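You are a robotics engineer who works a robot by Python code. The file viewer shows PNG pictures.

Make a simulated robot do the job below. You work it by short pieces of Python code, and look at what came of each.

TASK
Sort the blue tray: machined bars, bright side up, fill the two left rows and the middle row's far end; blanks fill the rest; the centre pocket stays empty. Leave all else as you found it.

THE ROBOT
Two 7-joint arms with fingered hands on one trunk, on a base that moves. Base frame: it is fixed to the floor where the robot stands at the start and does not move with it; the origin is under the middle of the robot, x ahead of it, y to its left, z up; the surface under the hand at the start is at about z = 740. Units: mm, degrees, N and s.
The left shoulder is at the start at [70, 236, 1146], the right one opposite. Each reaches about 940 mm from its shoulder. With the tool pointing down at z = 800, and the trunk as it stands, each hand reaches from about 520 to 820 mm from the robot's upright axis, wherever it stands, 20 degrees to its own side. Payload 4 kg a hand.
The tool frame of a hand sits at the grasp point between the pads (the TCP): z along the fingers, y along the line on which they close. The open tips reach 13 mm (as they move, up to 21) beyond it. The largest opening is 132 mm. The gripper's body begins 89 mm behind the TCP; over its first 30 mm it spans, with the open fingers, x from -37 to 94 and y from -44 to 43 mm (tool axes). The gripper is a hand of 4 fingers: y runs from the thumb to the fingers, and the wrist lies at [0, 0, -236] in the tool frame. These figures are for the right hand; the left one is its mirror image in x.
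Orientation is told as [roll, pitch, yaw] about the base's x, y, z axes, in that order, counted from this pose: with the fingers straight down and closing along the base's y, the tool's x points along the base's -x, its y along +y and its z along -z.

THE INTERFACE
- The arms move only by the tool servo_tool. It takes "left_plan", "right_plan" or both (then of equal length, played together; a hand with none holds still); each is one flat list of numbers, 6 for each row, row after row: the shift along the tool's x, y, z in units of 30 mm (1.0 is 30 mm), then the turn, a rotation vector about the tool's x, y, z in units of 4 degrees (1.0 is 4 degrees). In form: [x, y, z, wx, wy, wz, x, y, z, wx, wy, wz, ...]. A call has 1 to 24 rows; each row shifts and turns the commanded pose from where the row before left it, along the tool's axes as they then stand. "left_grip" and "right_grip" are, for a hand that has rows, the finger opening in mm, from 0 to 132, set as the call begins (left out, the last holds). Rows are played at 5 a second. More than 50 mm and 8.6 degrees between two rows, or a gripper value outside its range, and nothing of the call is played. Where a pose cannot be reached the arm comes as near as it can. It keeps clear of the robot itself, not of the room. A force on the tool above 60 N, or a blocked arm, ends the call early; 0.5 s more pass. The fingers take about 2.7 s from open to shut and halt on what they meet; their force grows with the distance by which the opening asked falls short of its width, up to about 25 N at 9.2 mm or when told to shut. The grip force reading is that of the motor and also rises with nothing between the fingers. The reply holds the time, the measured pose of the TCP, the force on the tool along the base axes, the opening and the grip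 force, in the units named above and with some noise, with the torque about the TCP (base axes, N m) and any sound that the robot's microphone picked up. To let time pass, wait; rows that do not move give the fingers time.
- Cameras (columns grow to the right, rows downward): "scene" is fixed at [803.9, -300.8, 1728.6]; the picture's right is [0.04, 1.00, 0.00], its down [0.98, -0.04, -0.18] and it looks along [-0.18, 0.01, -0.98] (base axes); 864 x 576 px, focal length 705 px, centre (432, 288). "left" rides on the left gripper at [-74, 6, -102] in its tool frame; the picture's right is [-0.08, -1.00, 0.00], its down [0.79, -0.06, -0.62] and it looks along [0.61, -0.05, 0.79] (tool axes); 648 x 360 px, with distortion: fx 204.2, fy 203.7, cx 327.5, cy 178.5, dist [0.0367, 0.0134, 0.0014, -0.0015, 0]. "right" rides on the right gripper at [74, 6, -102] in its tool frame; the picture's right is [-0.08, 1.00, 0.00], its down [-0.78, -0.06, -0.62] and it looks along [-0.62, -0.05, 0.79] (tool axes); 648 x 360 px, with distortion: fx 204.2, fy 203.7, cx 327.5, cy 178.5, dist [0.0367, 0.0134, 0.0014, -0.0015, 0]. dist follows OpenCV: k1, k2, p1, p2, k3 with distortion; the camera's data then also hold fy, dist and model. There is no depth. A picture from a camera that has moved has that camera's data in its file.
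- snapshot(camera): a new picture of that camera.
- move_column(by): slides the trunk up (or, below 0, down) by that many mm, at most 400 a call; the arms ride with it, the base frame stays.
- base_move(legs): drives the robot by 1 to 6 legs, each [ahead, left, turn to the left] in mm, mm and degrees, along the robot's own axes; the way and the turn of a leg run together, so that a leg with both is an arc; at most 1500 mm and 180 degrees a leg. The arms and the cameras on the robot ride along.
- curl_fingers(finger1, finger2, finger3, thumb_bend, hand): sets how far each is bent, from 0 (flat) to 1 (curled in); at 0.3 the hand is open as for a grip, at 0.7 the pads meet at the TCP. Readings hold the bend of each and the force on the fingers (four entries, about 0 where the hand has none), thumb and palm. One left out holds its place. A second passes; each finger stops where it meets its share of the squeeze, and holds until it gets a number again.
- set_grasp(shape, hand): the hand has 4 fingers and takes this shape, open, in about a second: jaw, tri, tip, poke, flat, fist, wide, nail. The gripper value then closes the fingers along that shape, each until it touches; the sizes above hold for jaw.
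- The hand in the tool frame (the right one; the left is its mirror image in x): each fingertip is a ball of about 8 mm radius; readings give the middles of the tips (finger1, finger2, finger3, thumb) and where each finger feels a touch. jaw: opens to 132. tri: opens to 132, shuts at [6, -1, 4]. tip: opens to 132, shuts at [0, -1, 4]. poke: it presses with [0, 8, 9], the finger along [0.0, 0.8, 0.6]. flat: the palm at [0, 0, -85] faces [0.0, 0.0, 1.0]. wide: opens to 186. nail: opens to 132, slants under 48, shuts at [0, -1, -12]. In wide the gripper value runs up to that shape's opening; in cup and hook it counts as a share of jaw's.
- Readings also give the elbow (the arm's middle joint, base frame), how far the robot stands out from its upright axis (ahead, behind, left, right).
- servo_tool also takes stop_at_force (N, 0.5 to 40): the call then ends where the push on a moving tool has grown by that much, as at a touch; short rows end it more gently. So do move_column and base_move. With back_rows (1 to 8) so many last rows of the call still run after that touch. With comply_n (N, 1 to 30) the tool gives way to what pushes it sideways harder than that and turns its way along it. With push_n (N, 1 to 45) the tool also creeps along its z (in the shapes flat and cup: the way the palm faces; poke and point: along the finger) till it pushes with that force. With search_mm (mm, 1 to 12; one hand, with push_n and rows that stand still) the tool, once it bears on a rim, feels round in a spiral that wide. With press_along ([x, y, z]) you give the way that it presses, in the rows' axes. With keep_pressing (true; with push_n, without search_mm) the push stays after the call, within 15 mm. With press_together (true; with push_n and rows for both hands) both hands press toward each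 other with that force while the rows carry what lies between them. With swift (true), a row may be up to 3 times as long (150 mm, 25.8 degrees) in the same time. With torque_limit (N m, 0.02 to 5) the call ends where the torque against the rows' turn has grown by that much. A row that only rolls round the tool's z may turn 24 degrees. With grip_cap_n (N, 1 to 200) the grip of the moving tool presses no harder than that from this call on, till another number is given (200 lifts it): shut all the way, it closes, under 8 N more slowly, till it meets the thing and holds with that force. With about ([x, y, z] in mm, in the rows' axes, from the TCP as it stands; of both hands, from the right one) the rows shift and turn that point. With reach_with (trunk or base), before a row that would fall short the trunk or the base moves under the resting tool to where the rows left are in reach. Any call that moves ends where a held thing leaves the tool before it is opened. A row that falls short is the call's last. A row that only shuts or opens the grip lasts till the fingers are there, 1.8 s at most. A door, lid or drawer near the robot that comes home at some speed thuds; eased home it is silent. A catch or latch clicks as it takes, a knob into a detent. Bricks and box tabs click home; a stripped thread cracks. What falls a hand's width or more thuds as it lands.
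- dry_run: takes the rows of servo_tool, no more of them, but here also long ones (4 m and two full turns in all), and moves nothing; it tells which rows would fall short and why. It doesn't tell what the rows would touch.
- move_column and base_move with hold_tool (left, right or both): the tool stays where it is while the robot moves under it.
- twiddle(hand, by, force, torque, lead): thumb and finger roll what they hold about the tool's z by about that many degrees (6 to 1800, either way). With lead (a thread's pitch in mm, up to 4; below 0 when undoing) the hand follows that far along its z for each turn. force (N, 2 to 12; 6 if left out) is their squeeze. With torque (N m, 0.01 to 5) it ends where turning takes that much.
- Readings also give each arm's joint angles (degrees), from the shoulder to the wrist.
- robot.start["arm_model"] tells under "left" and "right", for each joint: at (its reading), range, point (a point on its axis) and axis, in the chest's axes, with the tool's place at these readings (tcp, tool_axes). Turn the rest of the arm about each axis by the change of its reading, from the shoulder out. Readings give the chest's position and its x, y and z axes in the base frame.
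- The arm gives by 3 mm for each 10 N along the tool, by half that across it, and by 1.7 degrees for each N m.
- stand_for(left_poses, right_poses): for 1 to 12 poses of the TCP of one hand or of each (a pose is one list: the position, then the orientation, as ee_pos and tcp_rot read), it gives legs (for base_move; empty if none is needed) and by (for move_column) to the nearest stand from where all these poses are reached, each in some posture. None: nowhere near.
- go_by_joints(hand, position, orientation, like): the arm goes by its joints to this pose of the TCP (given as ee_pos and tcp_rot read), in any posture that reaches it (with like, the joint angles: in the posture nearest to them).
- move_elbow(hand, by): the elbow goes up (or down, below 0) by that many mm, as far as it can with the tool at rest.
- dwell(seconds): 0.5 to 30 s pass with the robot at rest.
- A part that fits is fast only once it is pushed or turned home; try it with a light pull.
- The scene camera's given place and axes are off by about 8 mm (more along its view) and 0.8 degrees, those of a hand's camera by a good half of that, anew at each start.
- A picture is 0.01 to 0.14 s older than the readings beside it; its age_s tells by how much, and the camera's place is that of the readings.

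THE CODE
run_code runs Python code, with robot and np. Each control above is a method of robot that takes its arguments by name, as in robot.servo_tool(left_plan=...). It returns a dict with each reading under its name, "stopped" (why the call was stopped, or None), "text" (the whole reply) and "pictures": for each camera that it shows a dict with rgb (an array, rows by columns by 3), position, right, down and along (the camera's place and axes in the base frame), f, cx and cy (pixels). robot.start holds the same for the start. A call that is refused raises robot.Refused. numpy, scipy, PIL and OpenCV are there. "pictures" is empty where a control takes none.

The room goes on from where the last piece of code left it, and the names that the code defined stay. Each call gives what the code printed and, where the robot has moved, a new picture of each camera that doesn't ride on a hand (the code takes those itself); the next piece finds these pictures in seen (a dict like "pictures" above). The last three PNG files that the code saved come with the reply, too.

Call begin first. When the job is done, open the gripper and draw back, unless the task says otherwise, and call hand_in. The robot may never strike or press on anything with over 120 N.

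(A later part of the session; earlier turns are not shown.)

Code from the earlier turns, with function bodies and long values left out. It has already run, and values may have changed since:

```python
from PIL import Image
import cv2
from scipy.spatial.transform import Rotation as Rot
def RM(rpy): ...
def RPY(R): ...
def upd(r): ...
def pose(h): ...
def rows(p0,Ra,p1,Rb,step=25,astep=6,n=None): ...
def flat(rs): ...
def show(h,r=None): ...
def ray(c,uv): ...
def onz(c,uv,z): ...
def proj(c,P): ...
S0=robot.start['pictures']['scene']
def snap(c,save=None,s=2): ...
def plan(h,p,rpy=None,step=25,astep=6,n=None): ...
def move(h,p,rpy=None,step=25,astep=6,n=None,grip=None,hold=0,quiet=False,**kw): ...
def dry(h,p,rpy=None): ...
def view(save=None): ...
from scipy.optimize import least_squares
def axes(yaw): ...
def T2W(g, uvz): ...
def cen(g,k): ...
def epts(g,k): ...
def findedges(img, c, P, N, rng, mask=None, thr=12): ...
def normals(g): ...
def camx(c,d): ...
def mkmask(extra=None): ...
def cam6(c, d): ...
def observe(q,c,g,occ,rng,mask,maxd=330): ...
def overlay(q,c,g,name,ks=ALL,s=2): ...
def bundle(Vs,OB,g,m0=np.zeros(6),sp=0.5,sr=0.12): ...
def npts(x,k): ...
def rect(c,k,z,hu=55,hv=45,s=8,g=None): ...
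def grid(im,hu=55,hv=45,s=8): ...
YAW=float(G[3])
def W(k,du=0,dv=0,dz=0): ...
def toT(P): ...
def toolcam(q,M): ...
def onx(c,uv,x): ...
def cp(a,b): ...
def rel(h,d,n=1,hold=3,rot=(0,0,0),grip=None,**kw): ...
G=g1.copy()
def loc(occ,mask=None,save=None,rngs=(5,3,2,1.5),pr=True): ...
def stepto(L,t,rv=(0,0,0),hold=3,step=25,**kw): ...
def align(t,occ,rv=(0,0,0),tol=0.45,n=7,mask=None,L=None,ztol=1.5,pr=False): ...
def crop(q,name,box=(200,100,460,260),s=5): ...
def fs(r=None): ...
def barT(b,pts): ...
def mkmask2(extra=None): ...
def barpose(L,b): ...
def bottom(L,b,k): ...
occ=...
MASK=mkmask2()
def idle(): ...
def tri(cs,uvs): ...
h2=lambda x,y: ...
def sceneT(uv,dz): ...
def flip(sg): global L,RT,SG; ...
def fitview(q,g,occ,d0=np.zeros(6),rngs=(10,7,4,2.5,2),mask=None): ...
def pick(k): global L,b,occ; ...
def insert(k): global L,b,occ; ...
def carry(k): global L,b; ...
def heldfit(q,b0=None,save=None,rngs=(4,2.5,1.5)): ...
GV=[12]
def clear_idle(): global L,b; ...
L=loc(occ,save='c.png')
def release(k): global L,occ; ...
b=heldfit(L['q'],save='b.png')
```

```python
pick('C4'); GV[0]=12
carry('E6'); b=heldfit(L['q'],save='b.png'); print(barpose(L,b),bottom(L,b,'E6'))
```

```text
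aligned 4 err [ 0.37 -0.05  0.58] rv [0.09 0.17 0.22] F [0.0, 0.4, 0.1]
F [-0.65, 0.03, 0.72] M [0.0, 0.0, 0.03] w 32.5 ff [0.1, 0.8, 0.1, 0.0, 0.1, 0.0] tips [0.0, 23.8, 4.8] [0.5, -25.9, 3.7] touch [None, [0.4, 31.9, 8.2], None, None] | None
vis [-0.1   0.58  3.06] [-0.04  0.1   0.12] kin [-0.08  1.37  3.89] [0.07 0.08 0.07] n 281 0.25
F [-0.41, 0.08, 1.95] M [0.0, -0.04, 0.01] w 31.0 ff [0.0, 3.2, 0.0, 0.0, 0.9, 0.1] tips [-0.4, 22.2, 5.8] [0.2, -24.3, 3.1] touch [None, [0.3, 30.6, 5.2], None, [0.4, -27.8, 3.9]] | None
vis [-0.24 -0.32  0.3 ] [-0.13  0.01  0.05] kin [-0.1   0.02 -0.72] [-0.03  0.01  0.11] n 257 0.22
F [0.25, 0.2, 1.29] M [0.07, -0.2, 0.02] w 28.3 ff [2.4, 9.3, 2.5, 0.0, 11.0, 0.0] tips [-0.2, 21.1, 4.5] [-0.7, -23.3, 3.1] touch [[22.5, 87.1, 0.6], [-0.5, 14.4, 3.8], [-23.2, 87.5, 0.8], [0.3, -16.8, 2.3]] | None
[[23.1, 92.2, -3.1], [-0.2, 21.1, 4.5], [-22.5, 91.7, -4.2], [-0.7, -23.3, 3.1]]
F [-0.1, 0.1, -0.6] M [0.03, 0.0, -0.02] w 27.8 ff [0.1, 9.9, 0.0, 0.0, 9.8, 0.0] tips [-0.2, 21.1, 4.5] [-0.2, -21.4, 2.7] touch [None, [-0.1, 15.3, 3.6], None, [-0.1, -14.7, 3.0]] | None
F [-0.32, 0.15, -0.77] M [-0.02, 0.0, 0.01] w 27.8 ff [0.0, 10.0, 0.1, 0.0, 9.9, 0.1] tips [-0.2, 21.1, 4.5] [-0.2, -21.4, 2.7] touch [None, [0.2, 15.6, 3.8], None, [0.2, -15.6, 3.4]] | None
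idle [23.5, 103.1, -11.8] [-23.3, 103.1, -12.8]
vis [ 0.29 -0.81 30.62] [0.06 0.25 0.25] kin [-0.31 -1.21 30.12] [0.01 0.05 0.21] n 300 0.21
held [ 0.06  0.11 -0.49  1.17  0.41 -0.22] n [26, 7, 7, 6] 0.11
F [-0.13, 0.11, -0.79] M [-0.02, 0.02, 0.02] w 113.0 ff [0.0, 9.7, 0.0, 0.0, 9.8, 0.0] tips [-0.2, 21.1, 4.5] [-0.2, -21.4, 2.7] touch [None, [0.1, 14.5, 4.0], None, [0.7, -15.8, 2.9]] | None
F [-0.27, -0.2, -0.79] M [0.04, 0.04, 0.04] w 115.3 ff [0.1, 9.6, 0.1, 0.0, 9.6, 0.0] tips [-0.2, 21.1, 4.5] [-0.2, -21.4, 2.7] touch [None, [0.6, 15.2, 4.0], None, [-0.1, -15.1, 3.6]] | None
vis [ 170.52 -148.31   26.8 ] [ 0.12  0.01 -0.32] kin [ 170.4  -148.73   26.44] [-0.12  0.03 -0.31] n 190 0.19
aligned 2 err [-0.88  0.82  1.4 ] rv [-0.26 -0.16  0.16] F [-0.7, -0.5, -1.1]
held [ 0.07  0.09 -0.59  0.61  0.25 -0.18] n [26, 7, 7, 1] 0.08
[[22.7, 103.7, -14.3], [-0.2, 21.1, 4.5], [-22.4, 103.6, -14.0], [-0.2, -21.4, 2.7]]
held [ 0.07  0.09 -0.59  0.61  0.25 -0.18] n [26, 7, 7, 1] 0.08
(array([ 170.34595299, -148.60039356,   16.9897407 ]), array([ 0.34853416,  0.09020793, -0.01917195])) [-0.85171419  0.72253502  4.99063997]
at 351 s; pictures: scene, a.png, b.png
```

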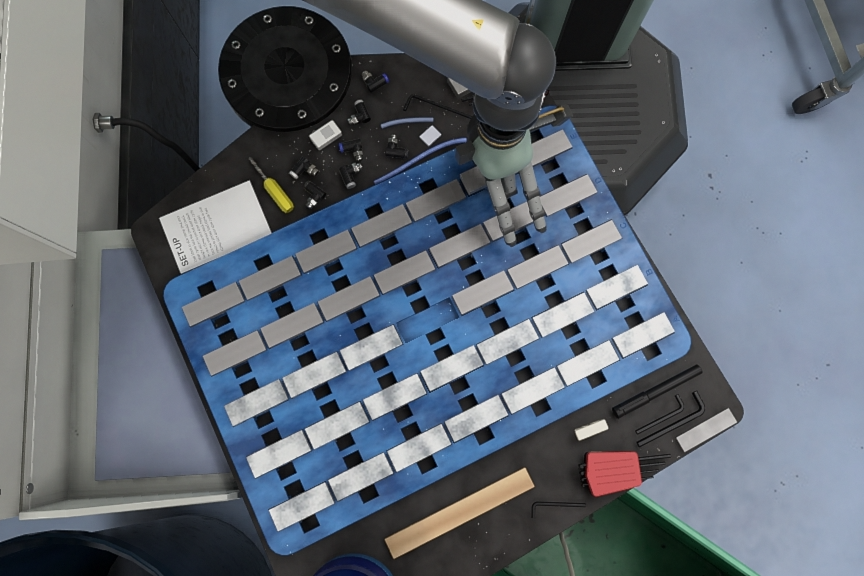

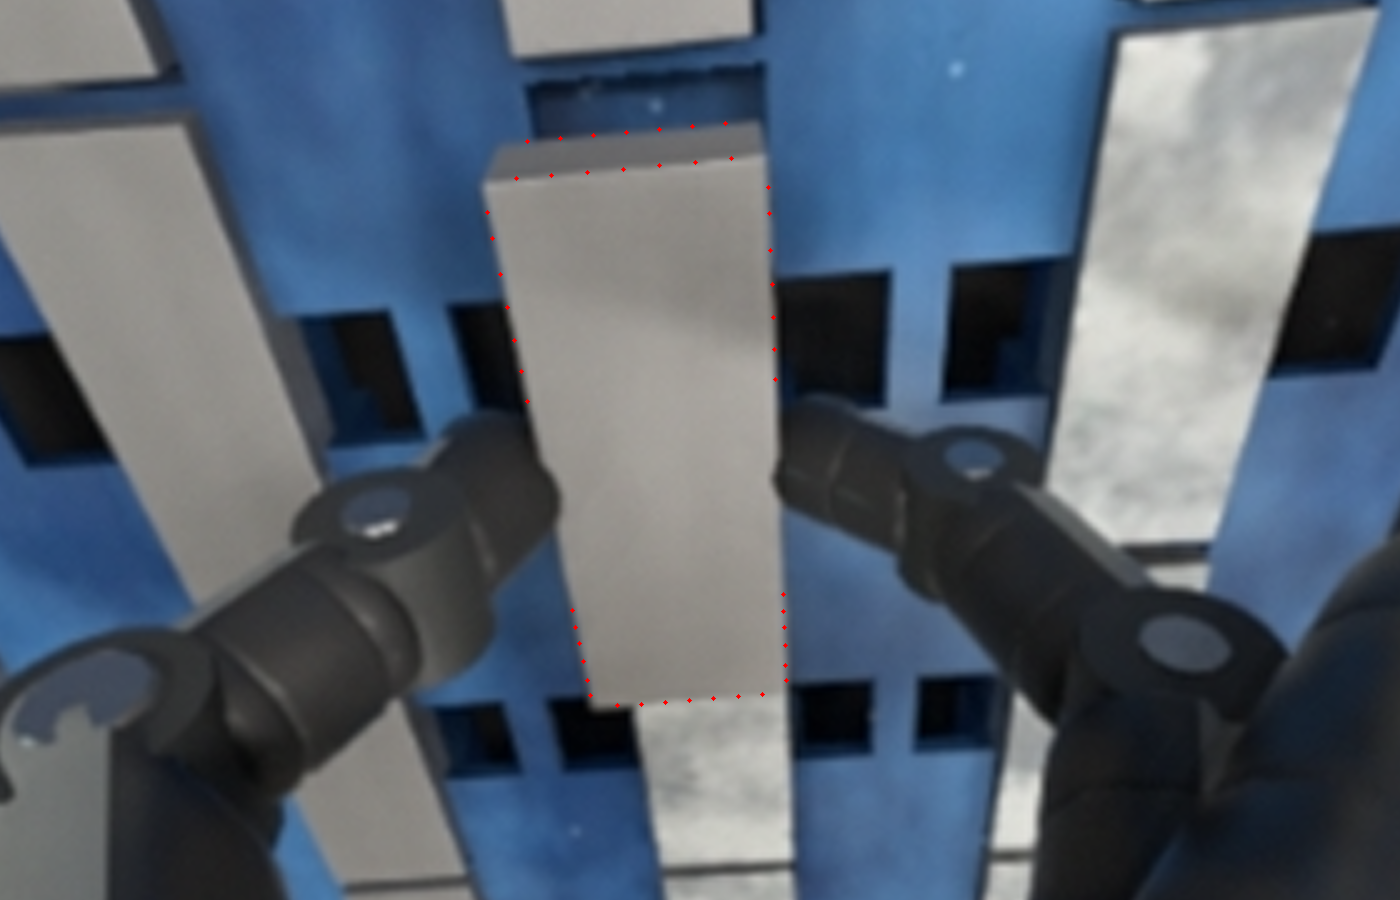

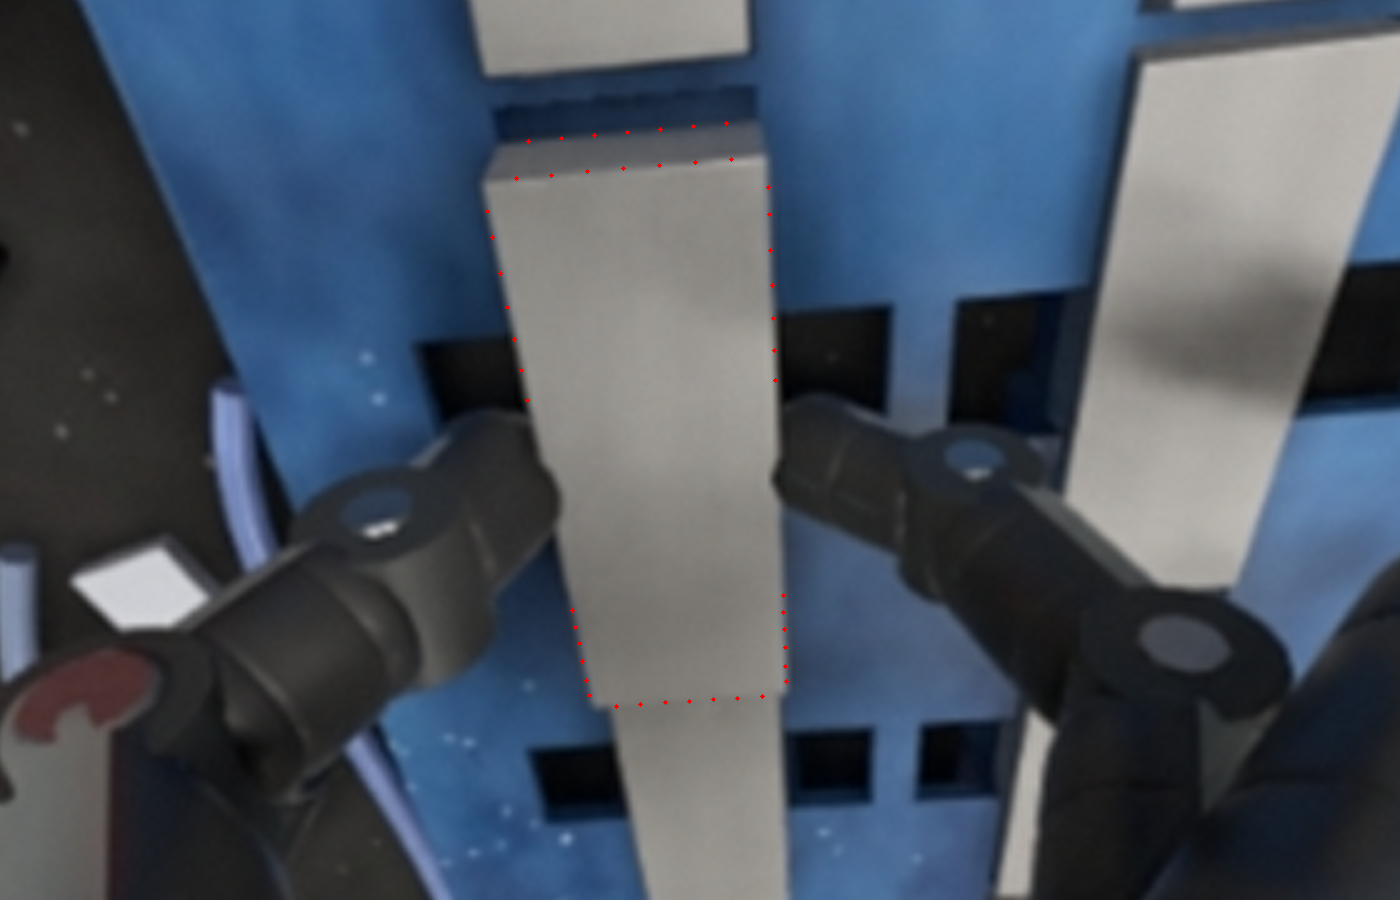

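```python
assert clear_idle()
print(insert('E6'))
```

```text
aligned 7 err [ 0.21 -0.88 -0.35] rv [-0.06  0.02  0.19] F [0.6, 1.1, -0.5]
held [ 0.03  0.05 -0.27  1.31  0.35 -0.16] n [26, 7, 7, 2] 0.09
bottom [ 0.2  -1.09 -3.07]
F [-0.6, -0.2, -0.5] M [0.0, 0.03, 0.01] w 114.8 ff [0.0, 10.2, 0.0, 0.0, 10.0, 0.0] tips [0.5, 19.7, 4.4] [-0.2, -21.4, 2.7] touch [None, [0.1, 14.4, 4.4], None, [-0.1, -15.2, 3.5]] | stopped in row 4 (right hand): the force on the tool changed by as much as was asked; the commanded pose now lies on the row's line, as far along as the tool got
vis [ 171.07 -150.5     7.4 ] [-0.03 -0.01  0.18] kin [ 171.83 -151.64    7.35] [-0.05  0.03  0.21] n 157 0.17
held(in) [ 0.1   0.34 -0.54  2.27  0.51 -0.13] n [26, 7, 3] 0.07
bottom [ 0.07 -1.24 -4.05] [2.23 0.5  0.05]
on the rim? retry
held(in) [ 0.11  0.35 -0.56  2.41  0.51 -0.13] n [26, 7, 3] 0.05
aligned 7 err [-1.2   0.91 -0.3 ] rv [ 0.   -0.16  0.34] F [-0.3, -0.2, -0.6]
held [ 0.02  0.29 -0.38  1.92  0.36 -0.15] n [26, 7, 7, 3] 0.07
bottom [-1.35  0.79 -2.86]
F [-0.29, 0.11, -1.16] M [-0.01, -0.07, 0.0] w 114.8 ff [0.1, 10.1, 0.0, 0.0, 9.9, 0.0] tips [0.5, 19.7, 4.4] [-0.2, -21.4, 2.7] touch [None, [0.4, 15.5, 4.2], None, [-0.3, -14.3, 2.7]] | None
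vis [ 171.28 -150.49    5.62] [ 0.02 -0.18  0.33] kin [ 171.46 -151.96    4.78] [-0.04 -0.16  0.34] n 140 0.16
held(in) [ 0.1   0.35 -0.37  2.7   0.14 -0.28] n [26, 7, 1] 0.08
bottom [ 0.15 -1.31 -6.  ] [ 2.72 -0.04  0.06]
F [-0.04, 0.06, -0.17] M [-0.01, 0.04, -0.01] w 114.8 ff [0.0, 10.1, 0.1, 0.0, 10.0, 0.0] tips [0.5, 19.7, 4.4] [-0.2, -21.4, 2.7] touch [None, [-0.8, 15.2, 4.2], None, [0.2, -14.6, 2.1]] | None
vis [ 170.32 -149.74    0.08] [ 0.02 -0.18  0.36] kin [ 170.46 -150.91   -0.46] [-0.08 -0.12  0.32] n 127 0.22
held(in) [-0.14  0.27 -0.26  1.92  0.27 -0.23] n [26, 7, 7] 0.08
bar [-1.04 -0.08  0.34] [1.94 0.09 0.12]
F [-0.92, -0.48, 0.23] M [0.0, 0.0, -0.03] w 32.5 ff [0.0, 1.4, 0.0, 0.0, 0.7, 0.0] tips [-0.5, 22.5, 4.9] [0.5, -25.7, 2.1] touch [None, [-0.2, 25.5, 4.7], None, [-0.3, -16.7, 2.3]] | None
F [0.1, -0.1, -0.5] M [-0.01, -0.01, -0.02] w 31.3 ff [0.1, 0.0, 0.0, 0.0, 0.0, 0.0] tips [-0.5, 22.5, 4.9] [0.0, -23.4, 3.1] touch None | None
F [0.18, -0.16, 0.43] M [-0.03, 0.0, 0.01] w 32.3 ff [0.0, 0.1, 0.1, 0.1, 0.0, 0.1] tips [-0.1, 23.9, 4.8] [0.0, -24.9, 3.7] touch None | None
vis [ 171.66 -148.53   30.63] [ 0.07 -0.2   0.34] kin [ 171.11 -149.14   31.07] [-0.18 -0.15  0.33] n 229 0.28
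True
at 374 s; pictures: scene, a.png, b.png
```

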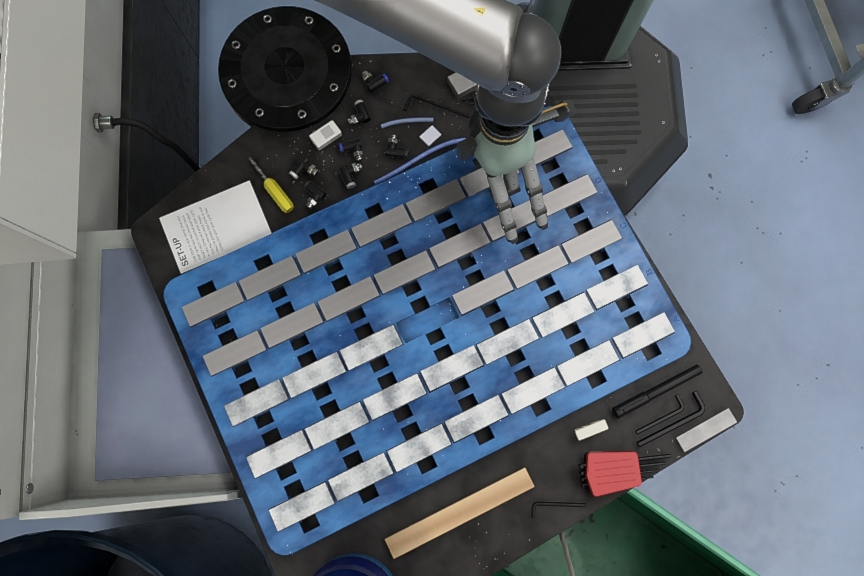

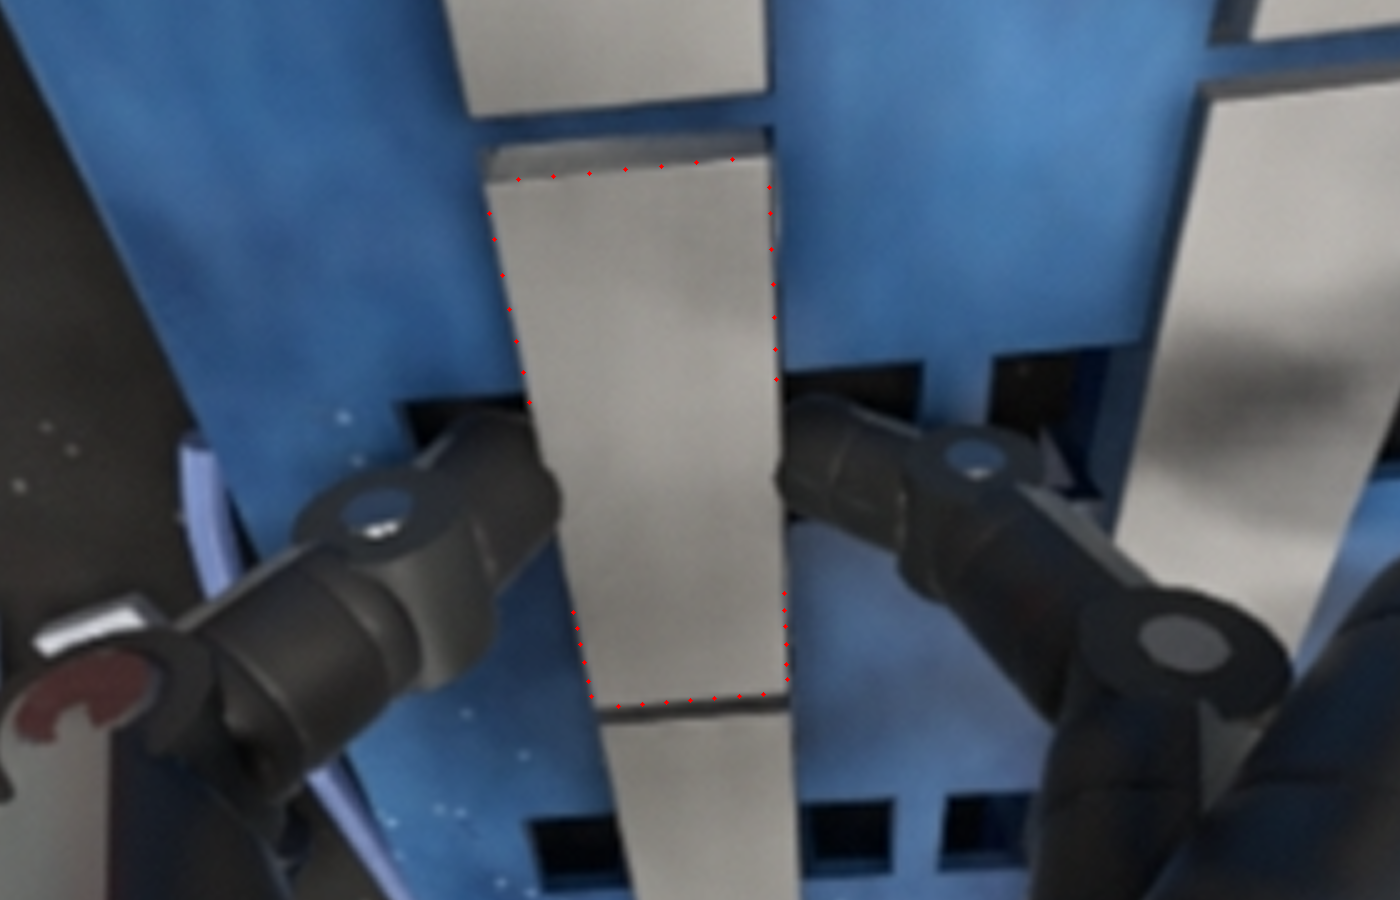

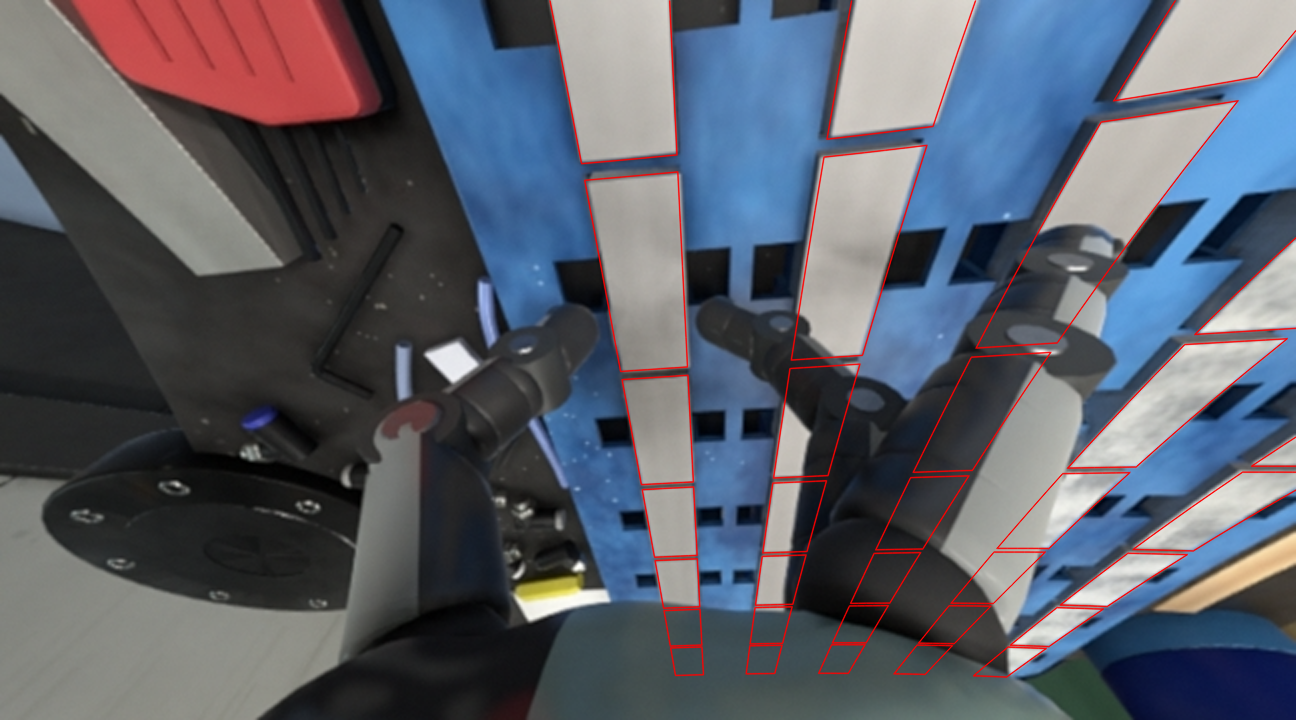

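```python
VV=[]
for t in [(171,-149,60),(130,-75,60),(190,-20,60),(230,75,60),(150,130,60),(40,75,60),(20,0,60)]:
    r=stepto(L,np.array(t,float),step=22,hold=3); assert not r['stopped']
    L=loc(occ,pr=False,rngs=(7,5,3,2,1.5)); VV.append((L['c'],observe(L['q'],L['c'],G,occ,2.5,MASK,maxd=260)))
for k in ['B4','D5','A6','C7','B7','E6','B5','C5','D6','A7','B6','C6']:
    C=cen(G,k); data=[]
    for c,o in VV:
        m=np.array([x==k for x in o['k']])
        if m.sum(): data.append((c,o['L'][m]-C,o['e'][m],o['n'][m]))
    def res(x):
        R=Rot.from_rotvec(np.radians(x[3:])).as_matrix()
        return np.concatenate([((proj(c,T2W(G,C+x[:3]+l@R.T))-e)*n).sum(1) for c,l,e,n in data])
    s=least_squares(res,np.zeros(6),loss='cauchy',f_scale=0.4); print(k,len(data),len(s.fun),s.x.round(2))
```

```text
B4 3 40 [ 0.52 -0.86  0.14 -0.23  0.38  0.01]
D5 4 66 [ 0.89 -0.45 -0.17 -1.08  0.05 -0.08]
A6 3 45 [-0.71 -0.17  0.45  0.56 -0.15 -0.12]
C7 4 57 [-0.65  0.72 -0.06 -1.09  0.11 -0.27]
B7 3 48 [ 0.17 -0.84  0.32 -0.13  0.16  0.05]
E6 3 68 [-0.67  0.97  0.11 -1.11 -0.35  0.11]
B5 4 47 [-0.38  0.48 -0.13  0.51 -0.01 -0.28]
C5 6 72 [-0.17 -0.94 -0.16 -0.95 -0.13 -0.02]
D6 5 62 [ 0.06 -1.03 -0.12 -0.59 -0.09 -0.12]
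A7 3 46 [ 0.74 -0.63  0.62  0.68 -0.67 -0.09]
B6 4 69 [ 0.01  1.1   0.19  0.18 -0.13 -0.17]
C6 5 81 [-0.37  0.26 -0.05 -0.64  0.01 -0.26]
at 386 s; pictures: scene
```

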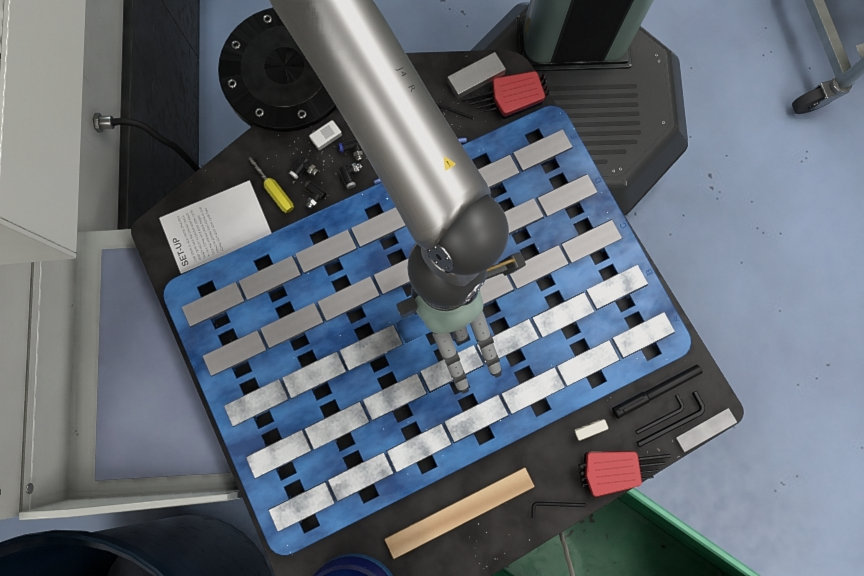

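```python
p,_=pose('right')
move('right',[p[0],p[1],900],[0,0,YAW],hold=1)
upd(robot.set_grasp(shape='jaw',hand='right')); upd(robot.set_grasp(shape='jaw',hand='left'))
r=upd(robot.base_move(legs=[[-90,-60,0]])); print(r['stopped'],r['robot x, y, heading'])
print(dry('right',[425,-480,900],[0,0,-20]).split('\n')[0])
r=move('right',[425,-480,900],[0,0,-20],hold=3); print(r['right_elbow'],r['left_gripper_width'])
S1=robot.snapshot(camera='scene')['pictures']['scene']
Image.fromarray(S1['rgb']).resize((1728,1152),Image.LANCZOS).save('a.png')
a=cv2.GaussianBlur(S0['rgb'],(0,0),0.8).astype(float); c=cv2.GaussianBlur(S1['rgb'],(0,0),0.8).astype(float)
Image.fromarray(np.clip(np.abs(a-c)*4,0,255).astype(np.uint8)).resize((1296,864)).save('b.png')
```

```text
right t 387.7 pos [659.8, -278.6, 900.7] rot [0.3, 0.0, -66.2] F [-0.1, 0.6, 0.2] w 32.3 gf 0.1 stopped None
None [0.1, -3.8, 0.0]
right hand would fall short: row 4 (row 4: joint 3, 5 at its end (1 is at the shoulder); short by 10.0 mm and 2.0 degrees; another posture of the arm reaches the last pose; with reach_with the robot looks for a place from which the rows are in reach)
right t 394.0 pos [432.2, -471.2, 898.3] rot [-0.1, -0.4, -22.1] F [-0.7, -0.1, 0.6] w 132.0 gf 0.0 stopped None
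[158.8, -565.0, 1231.6] 131.7
at 394 s; pictures: scene, a.png, b.png
```

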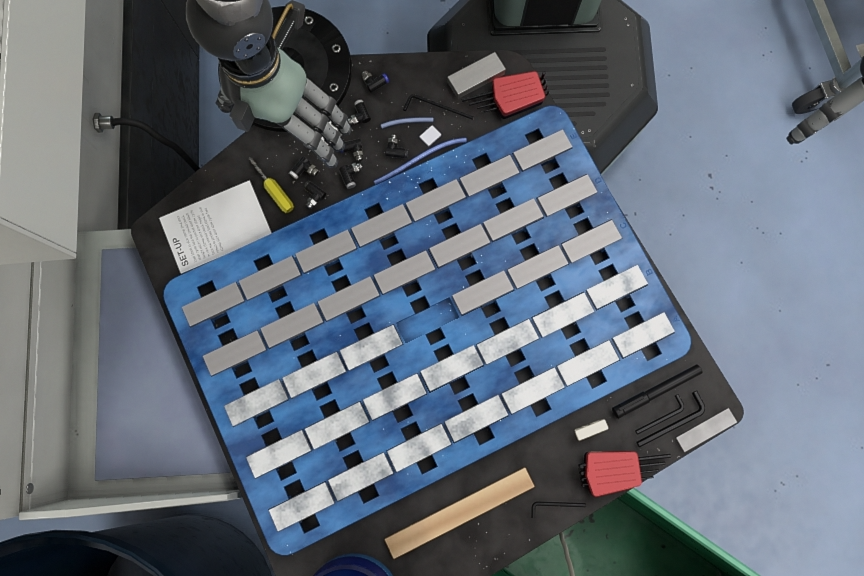

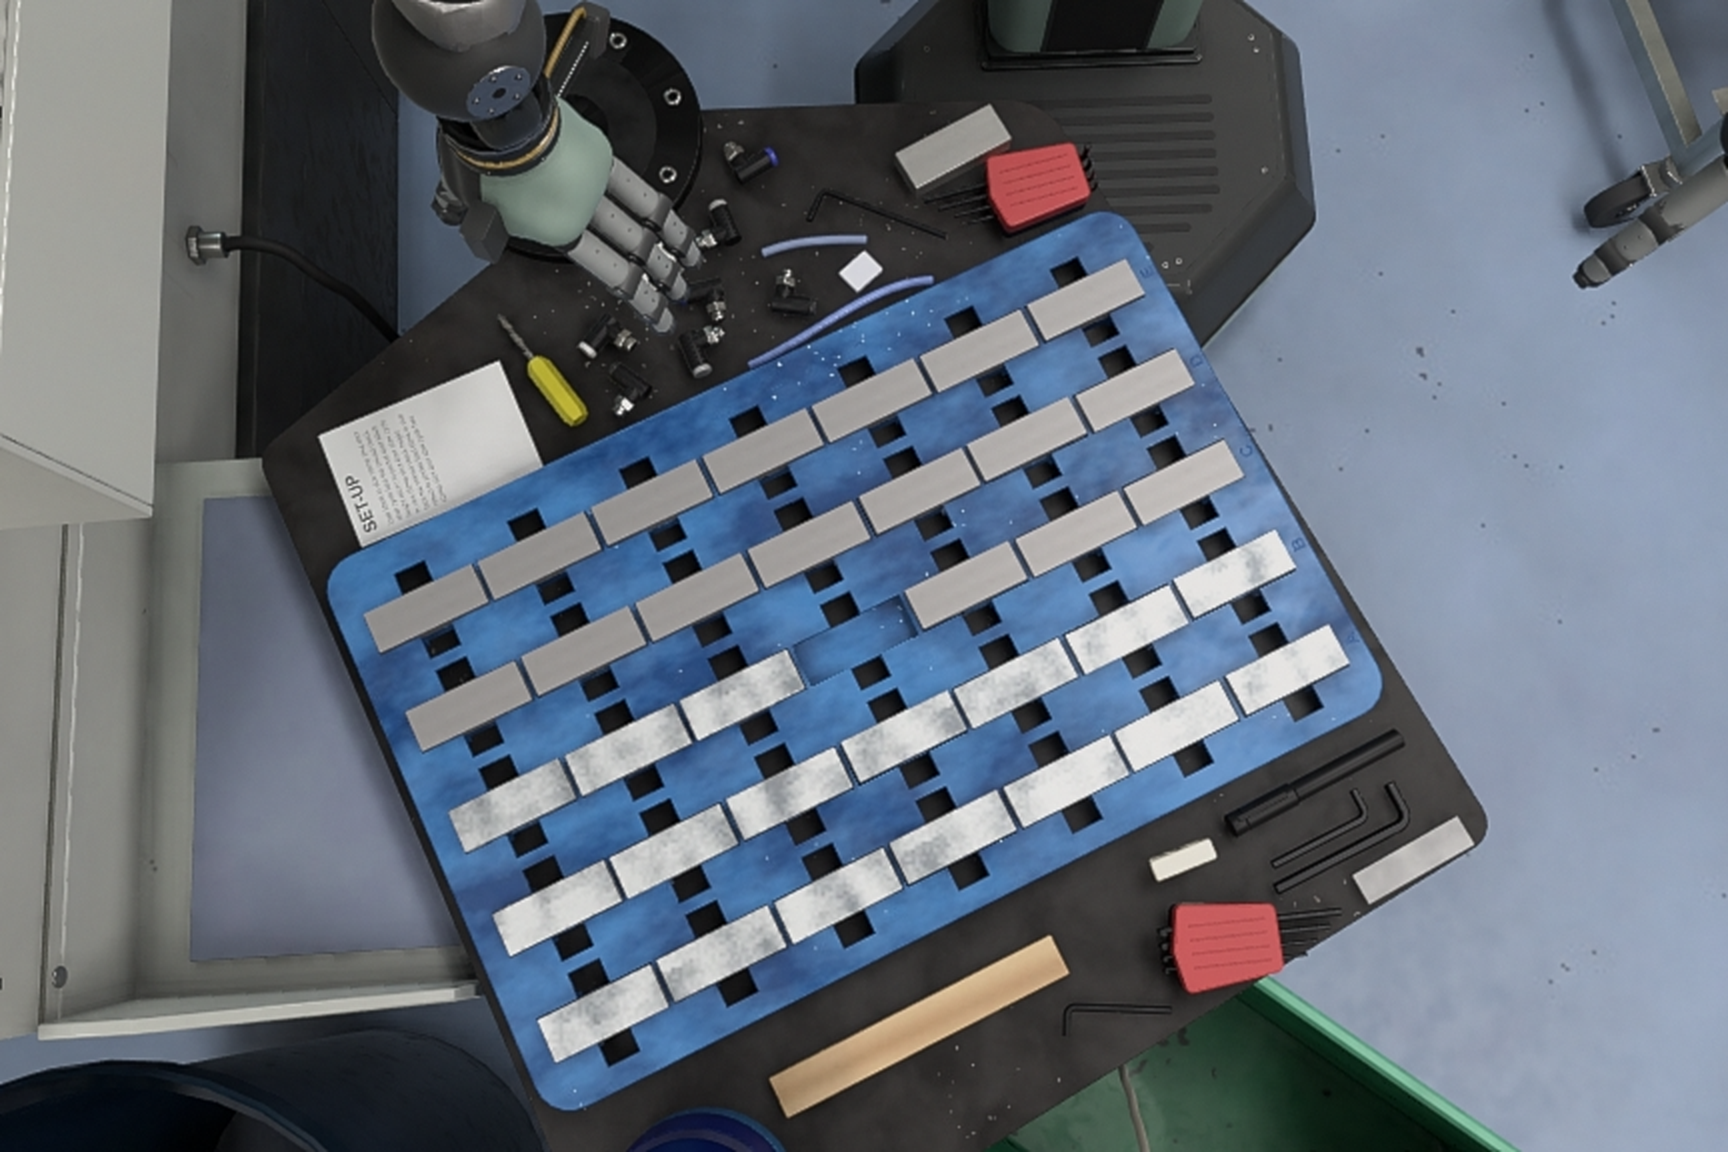

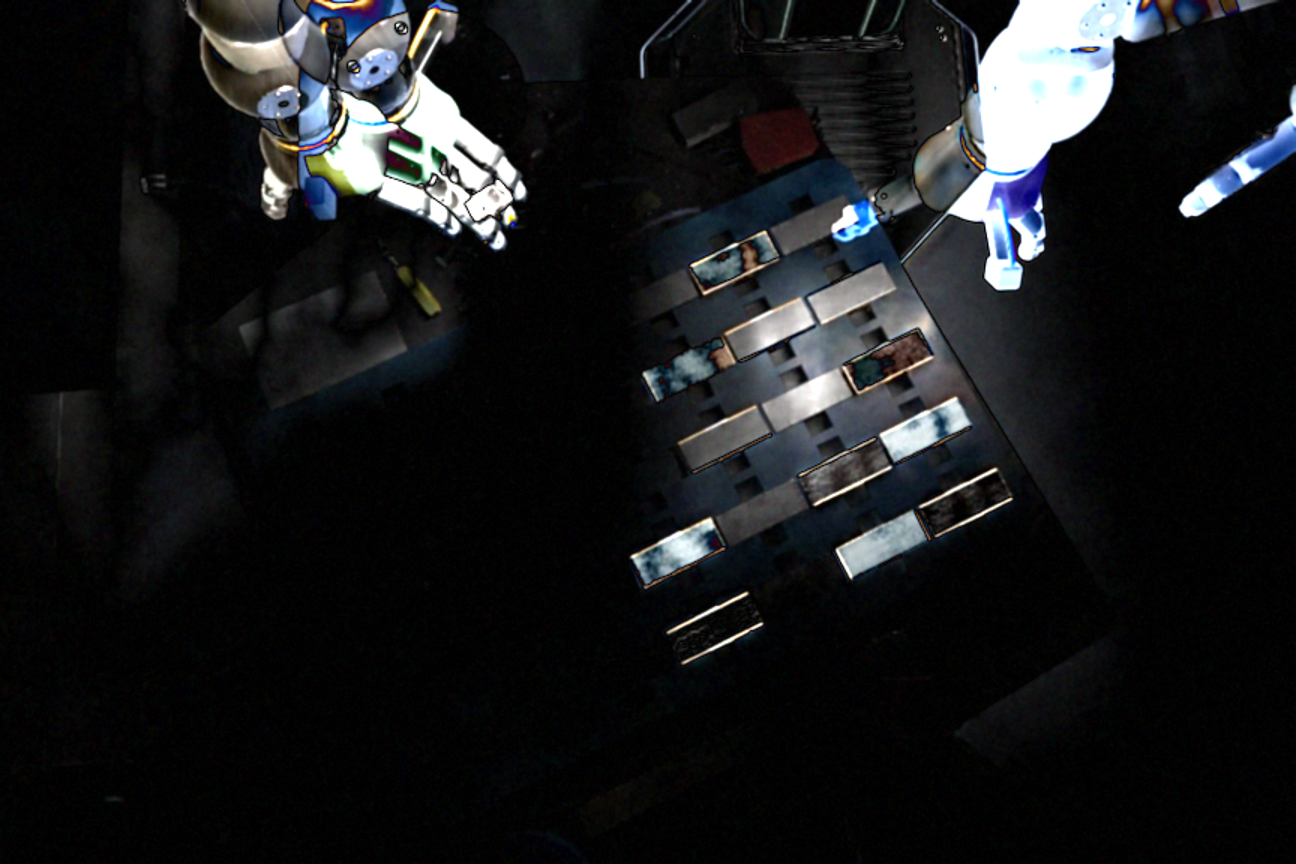

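Request:
hand_in()

```text
Handed in.
```

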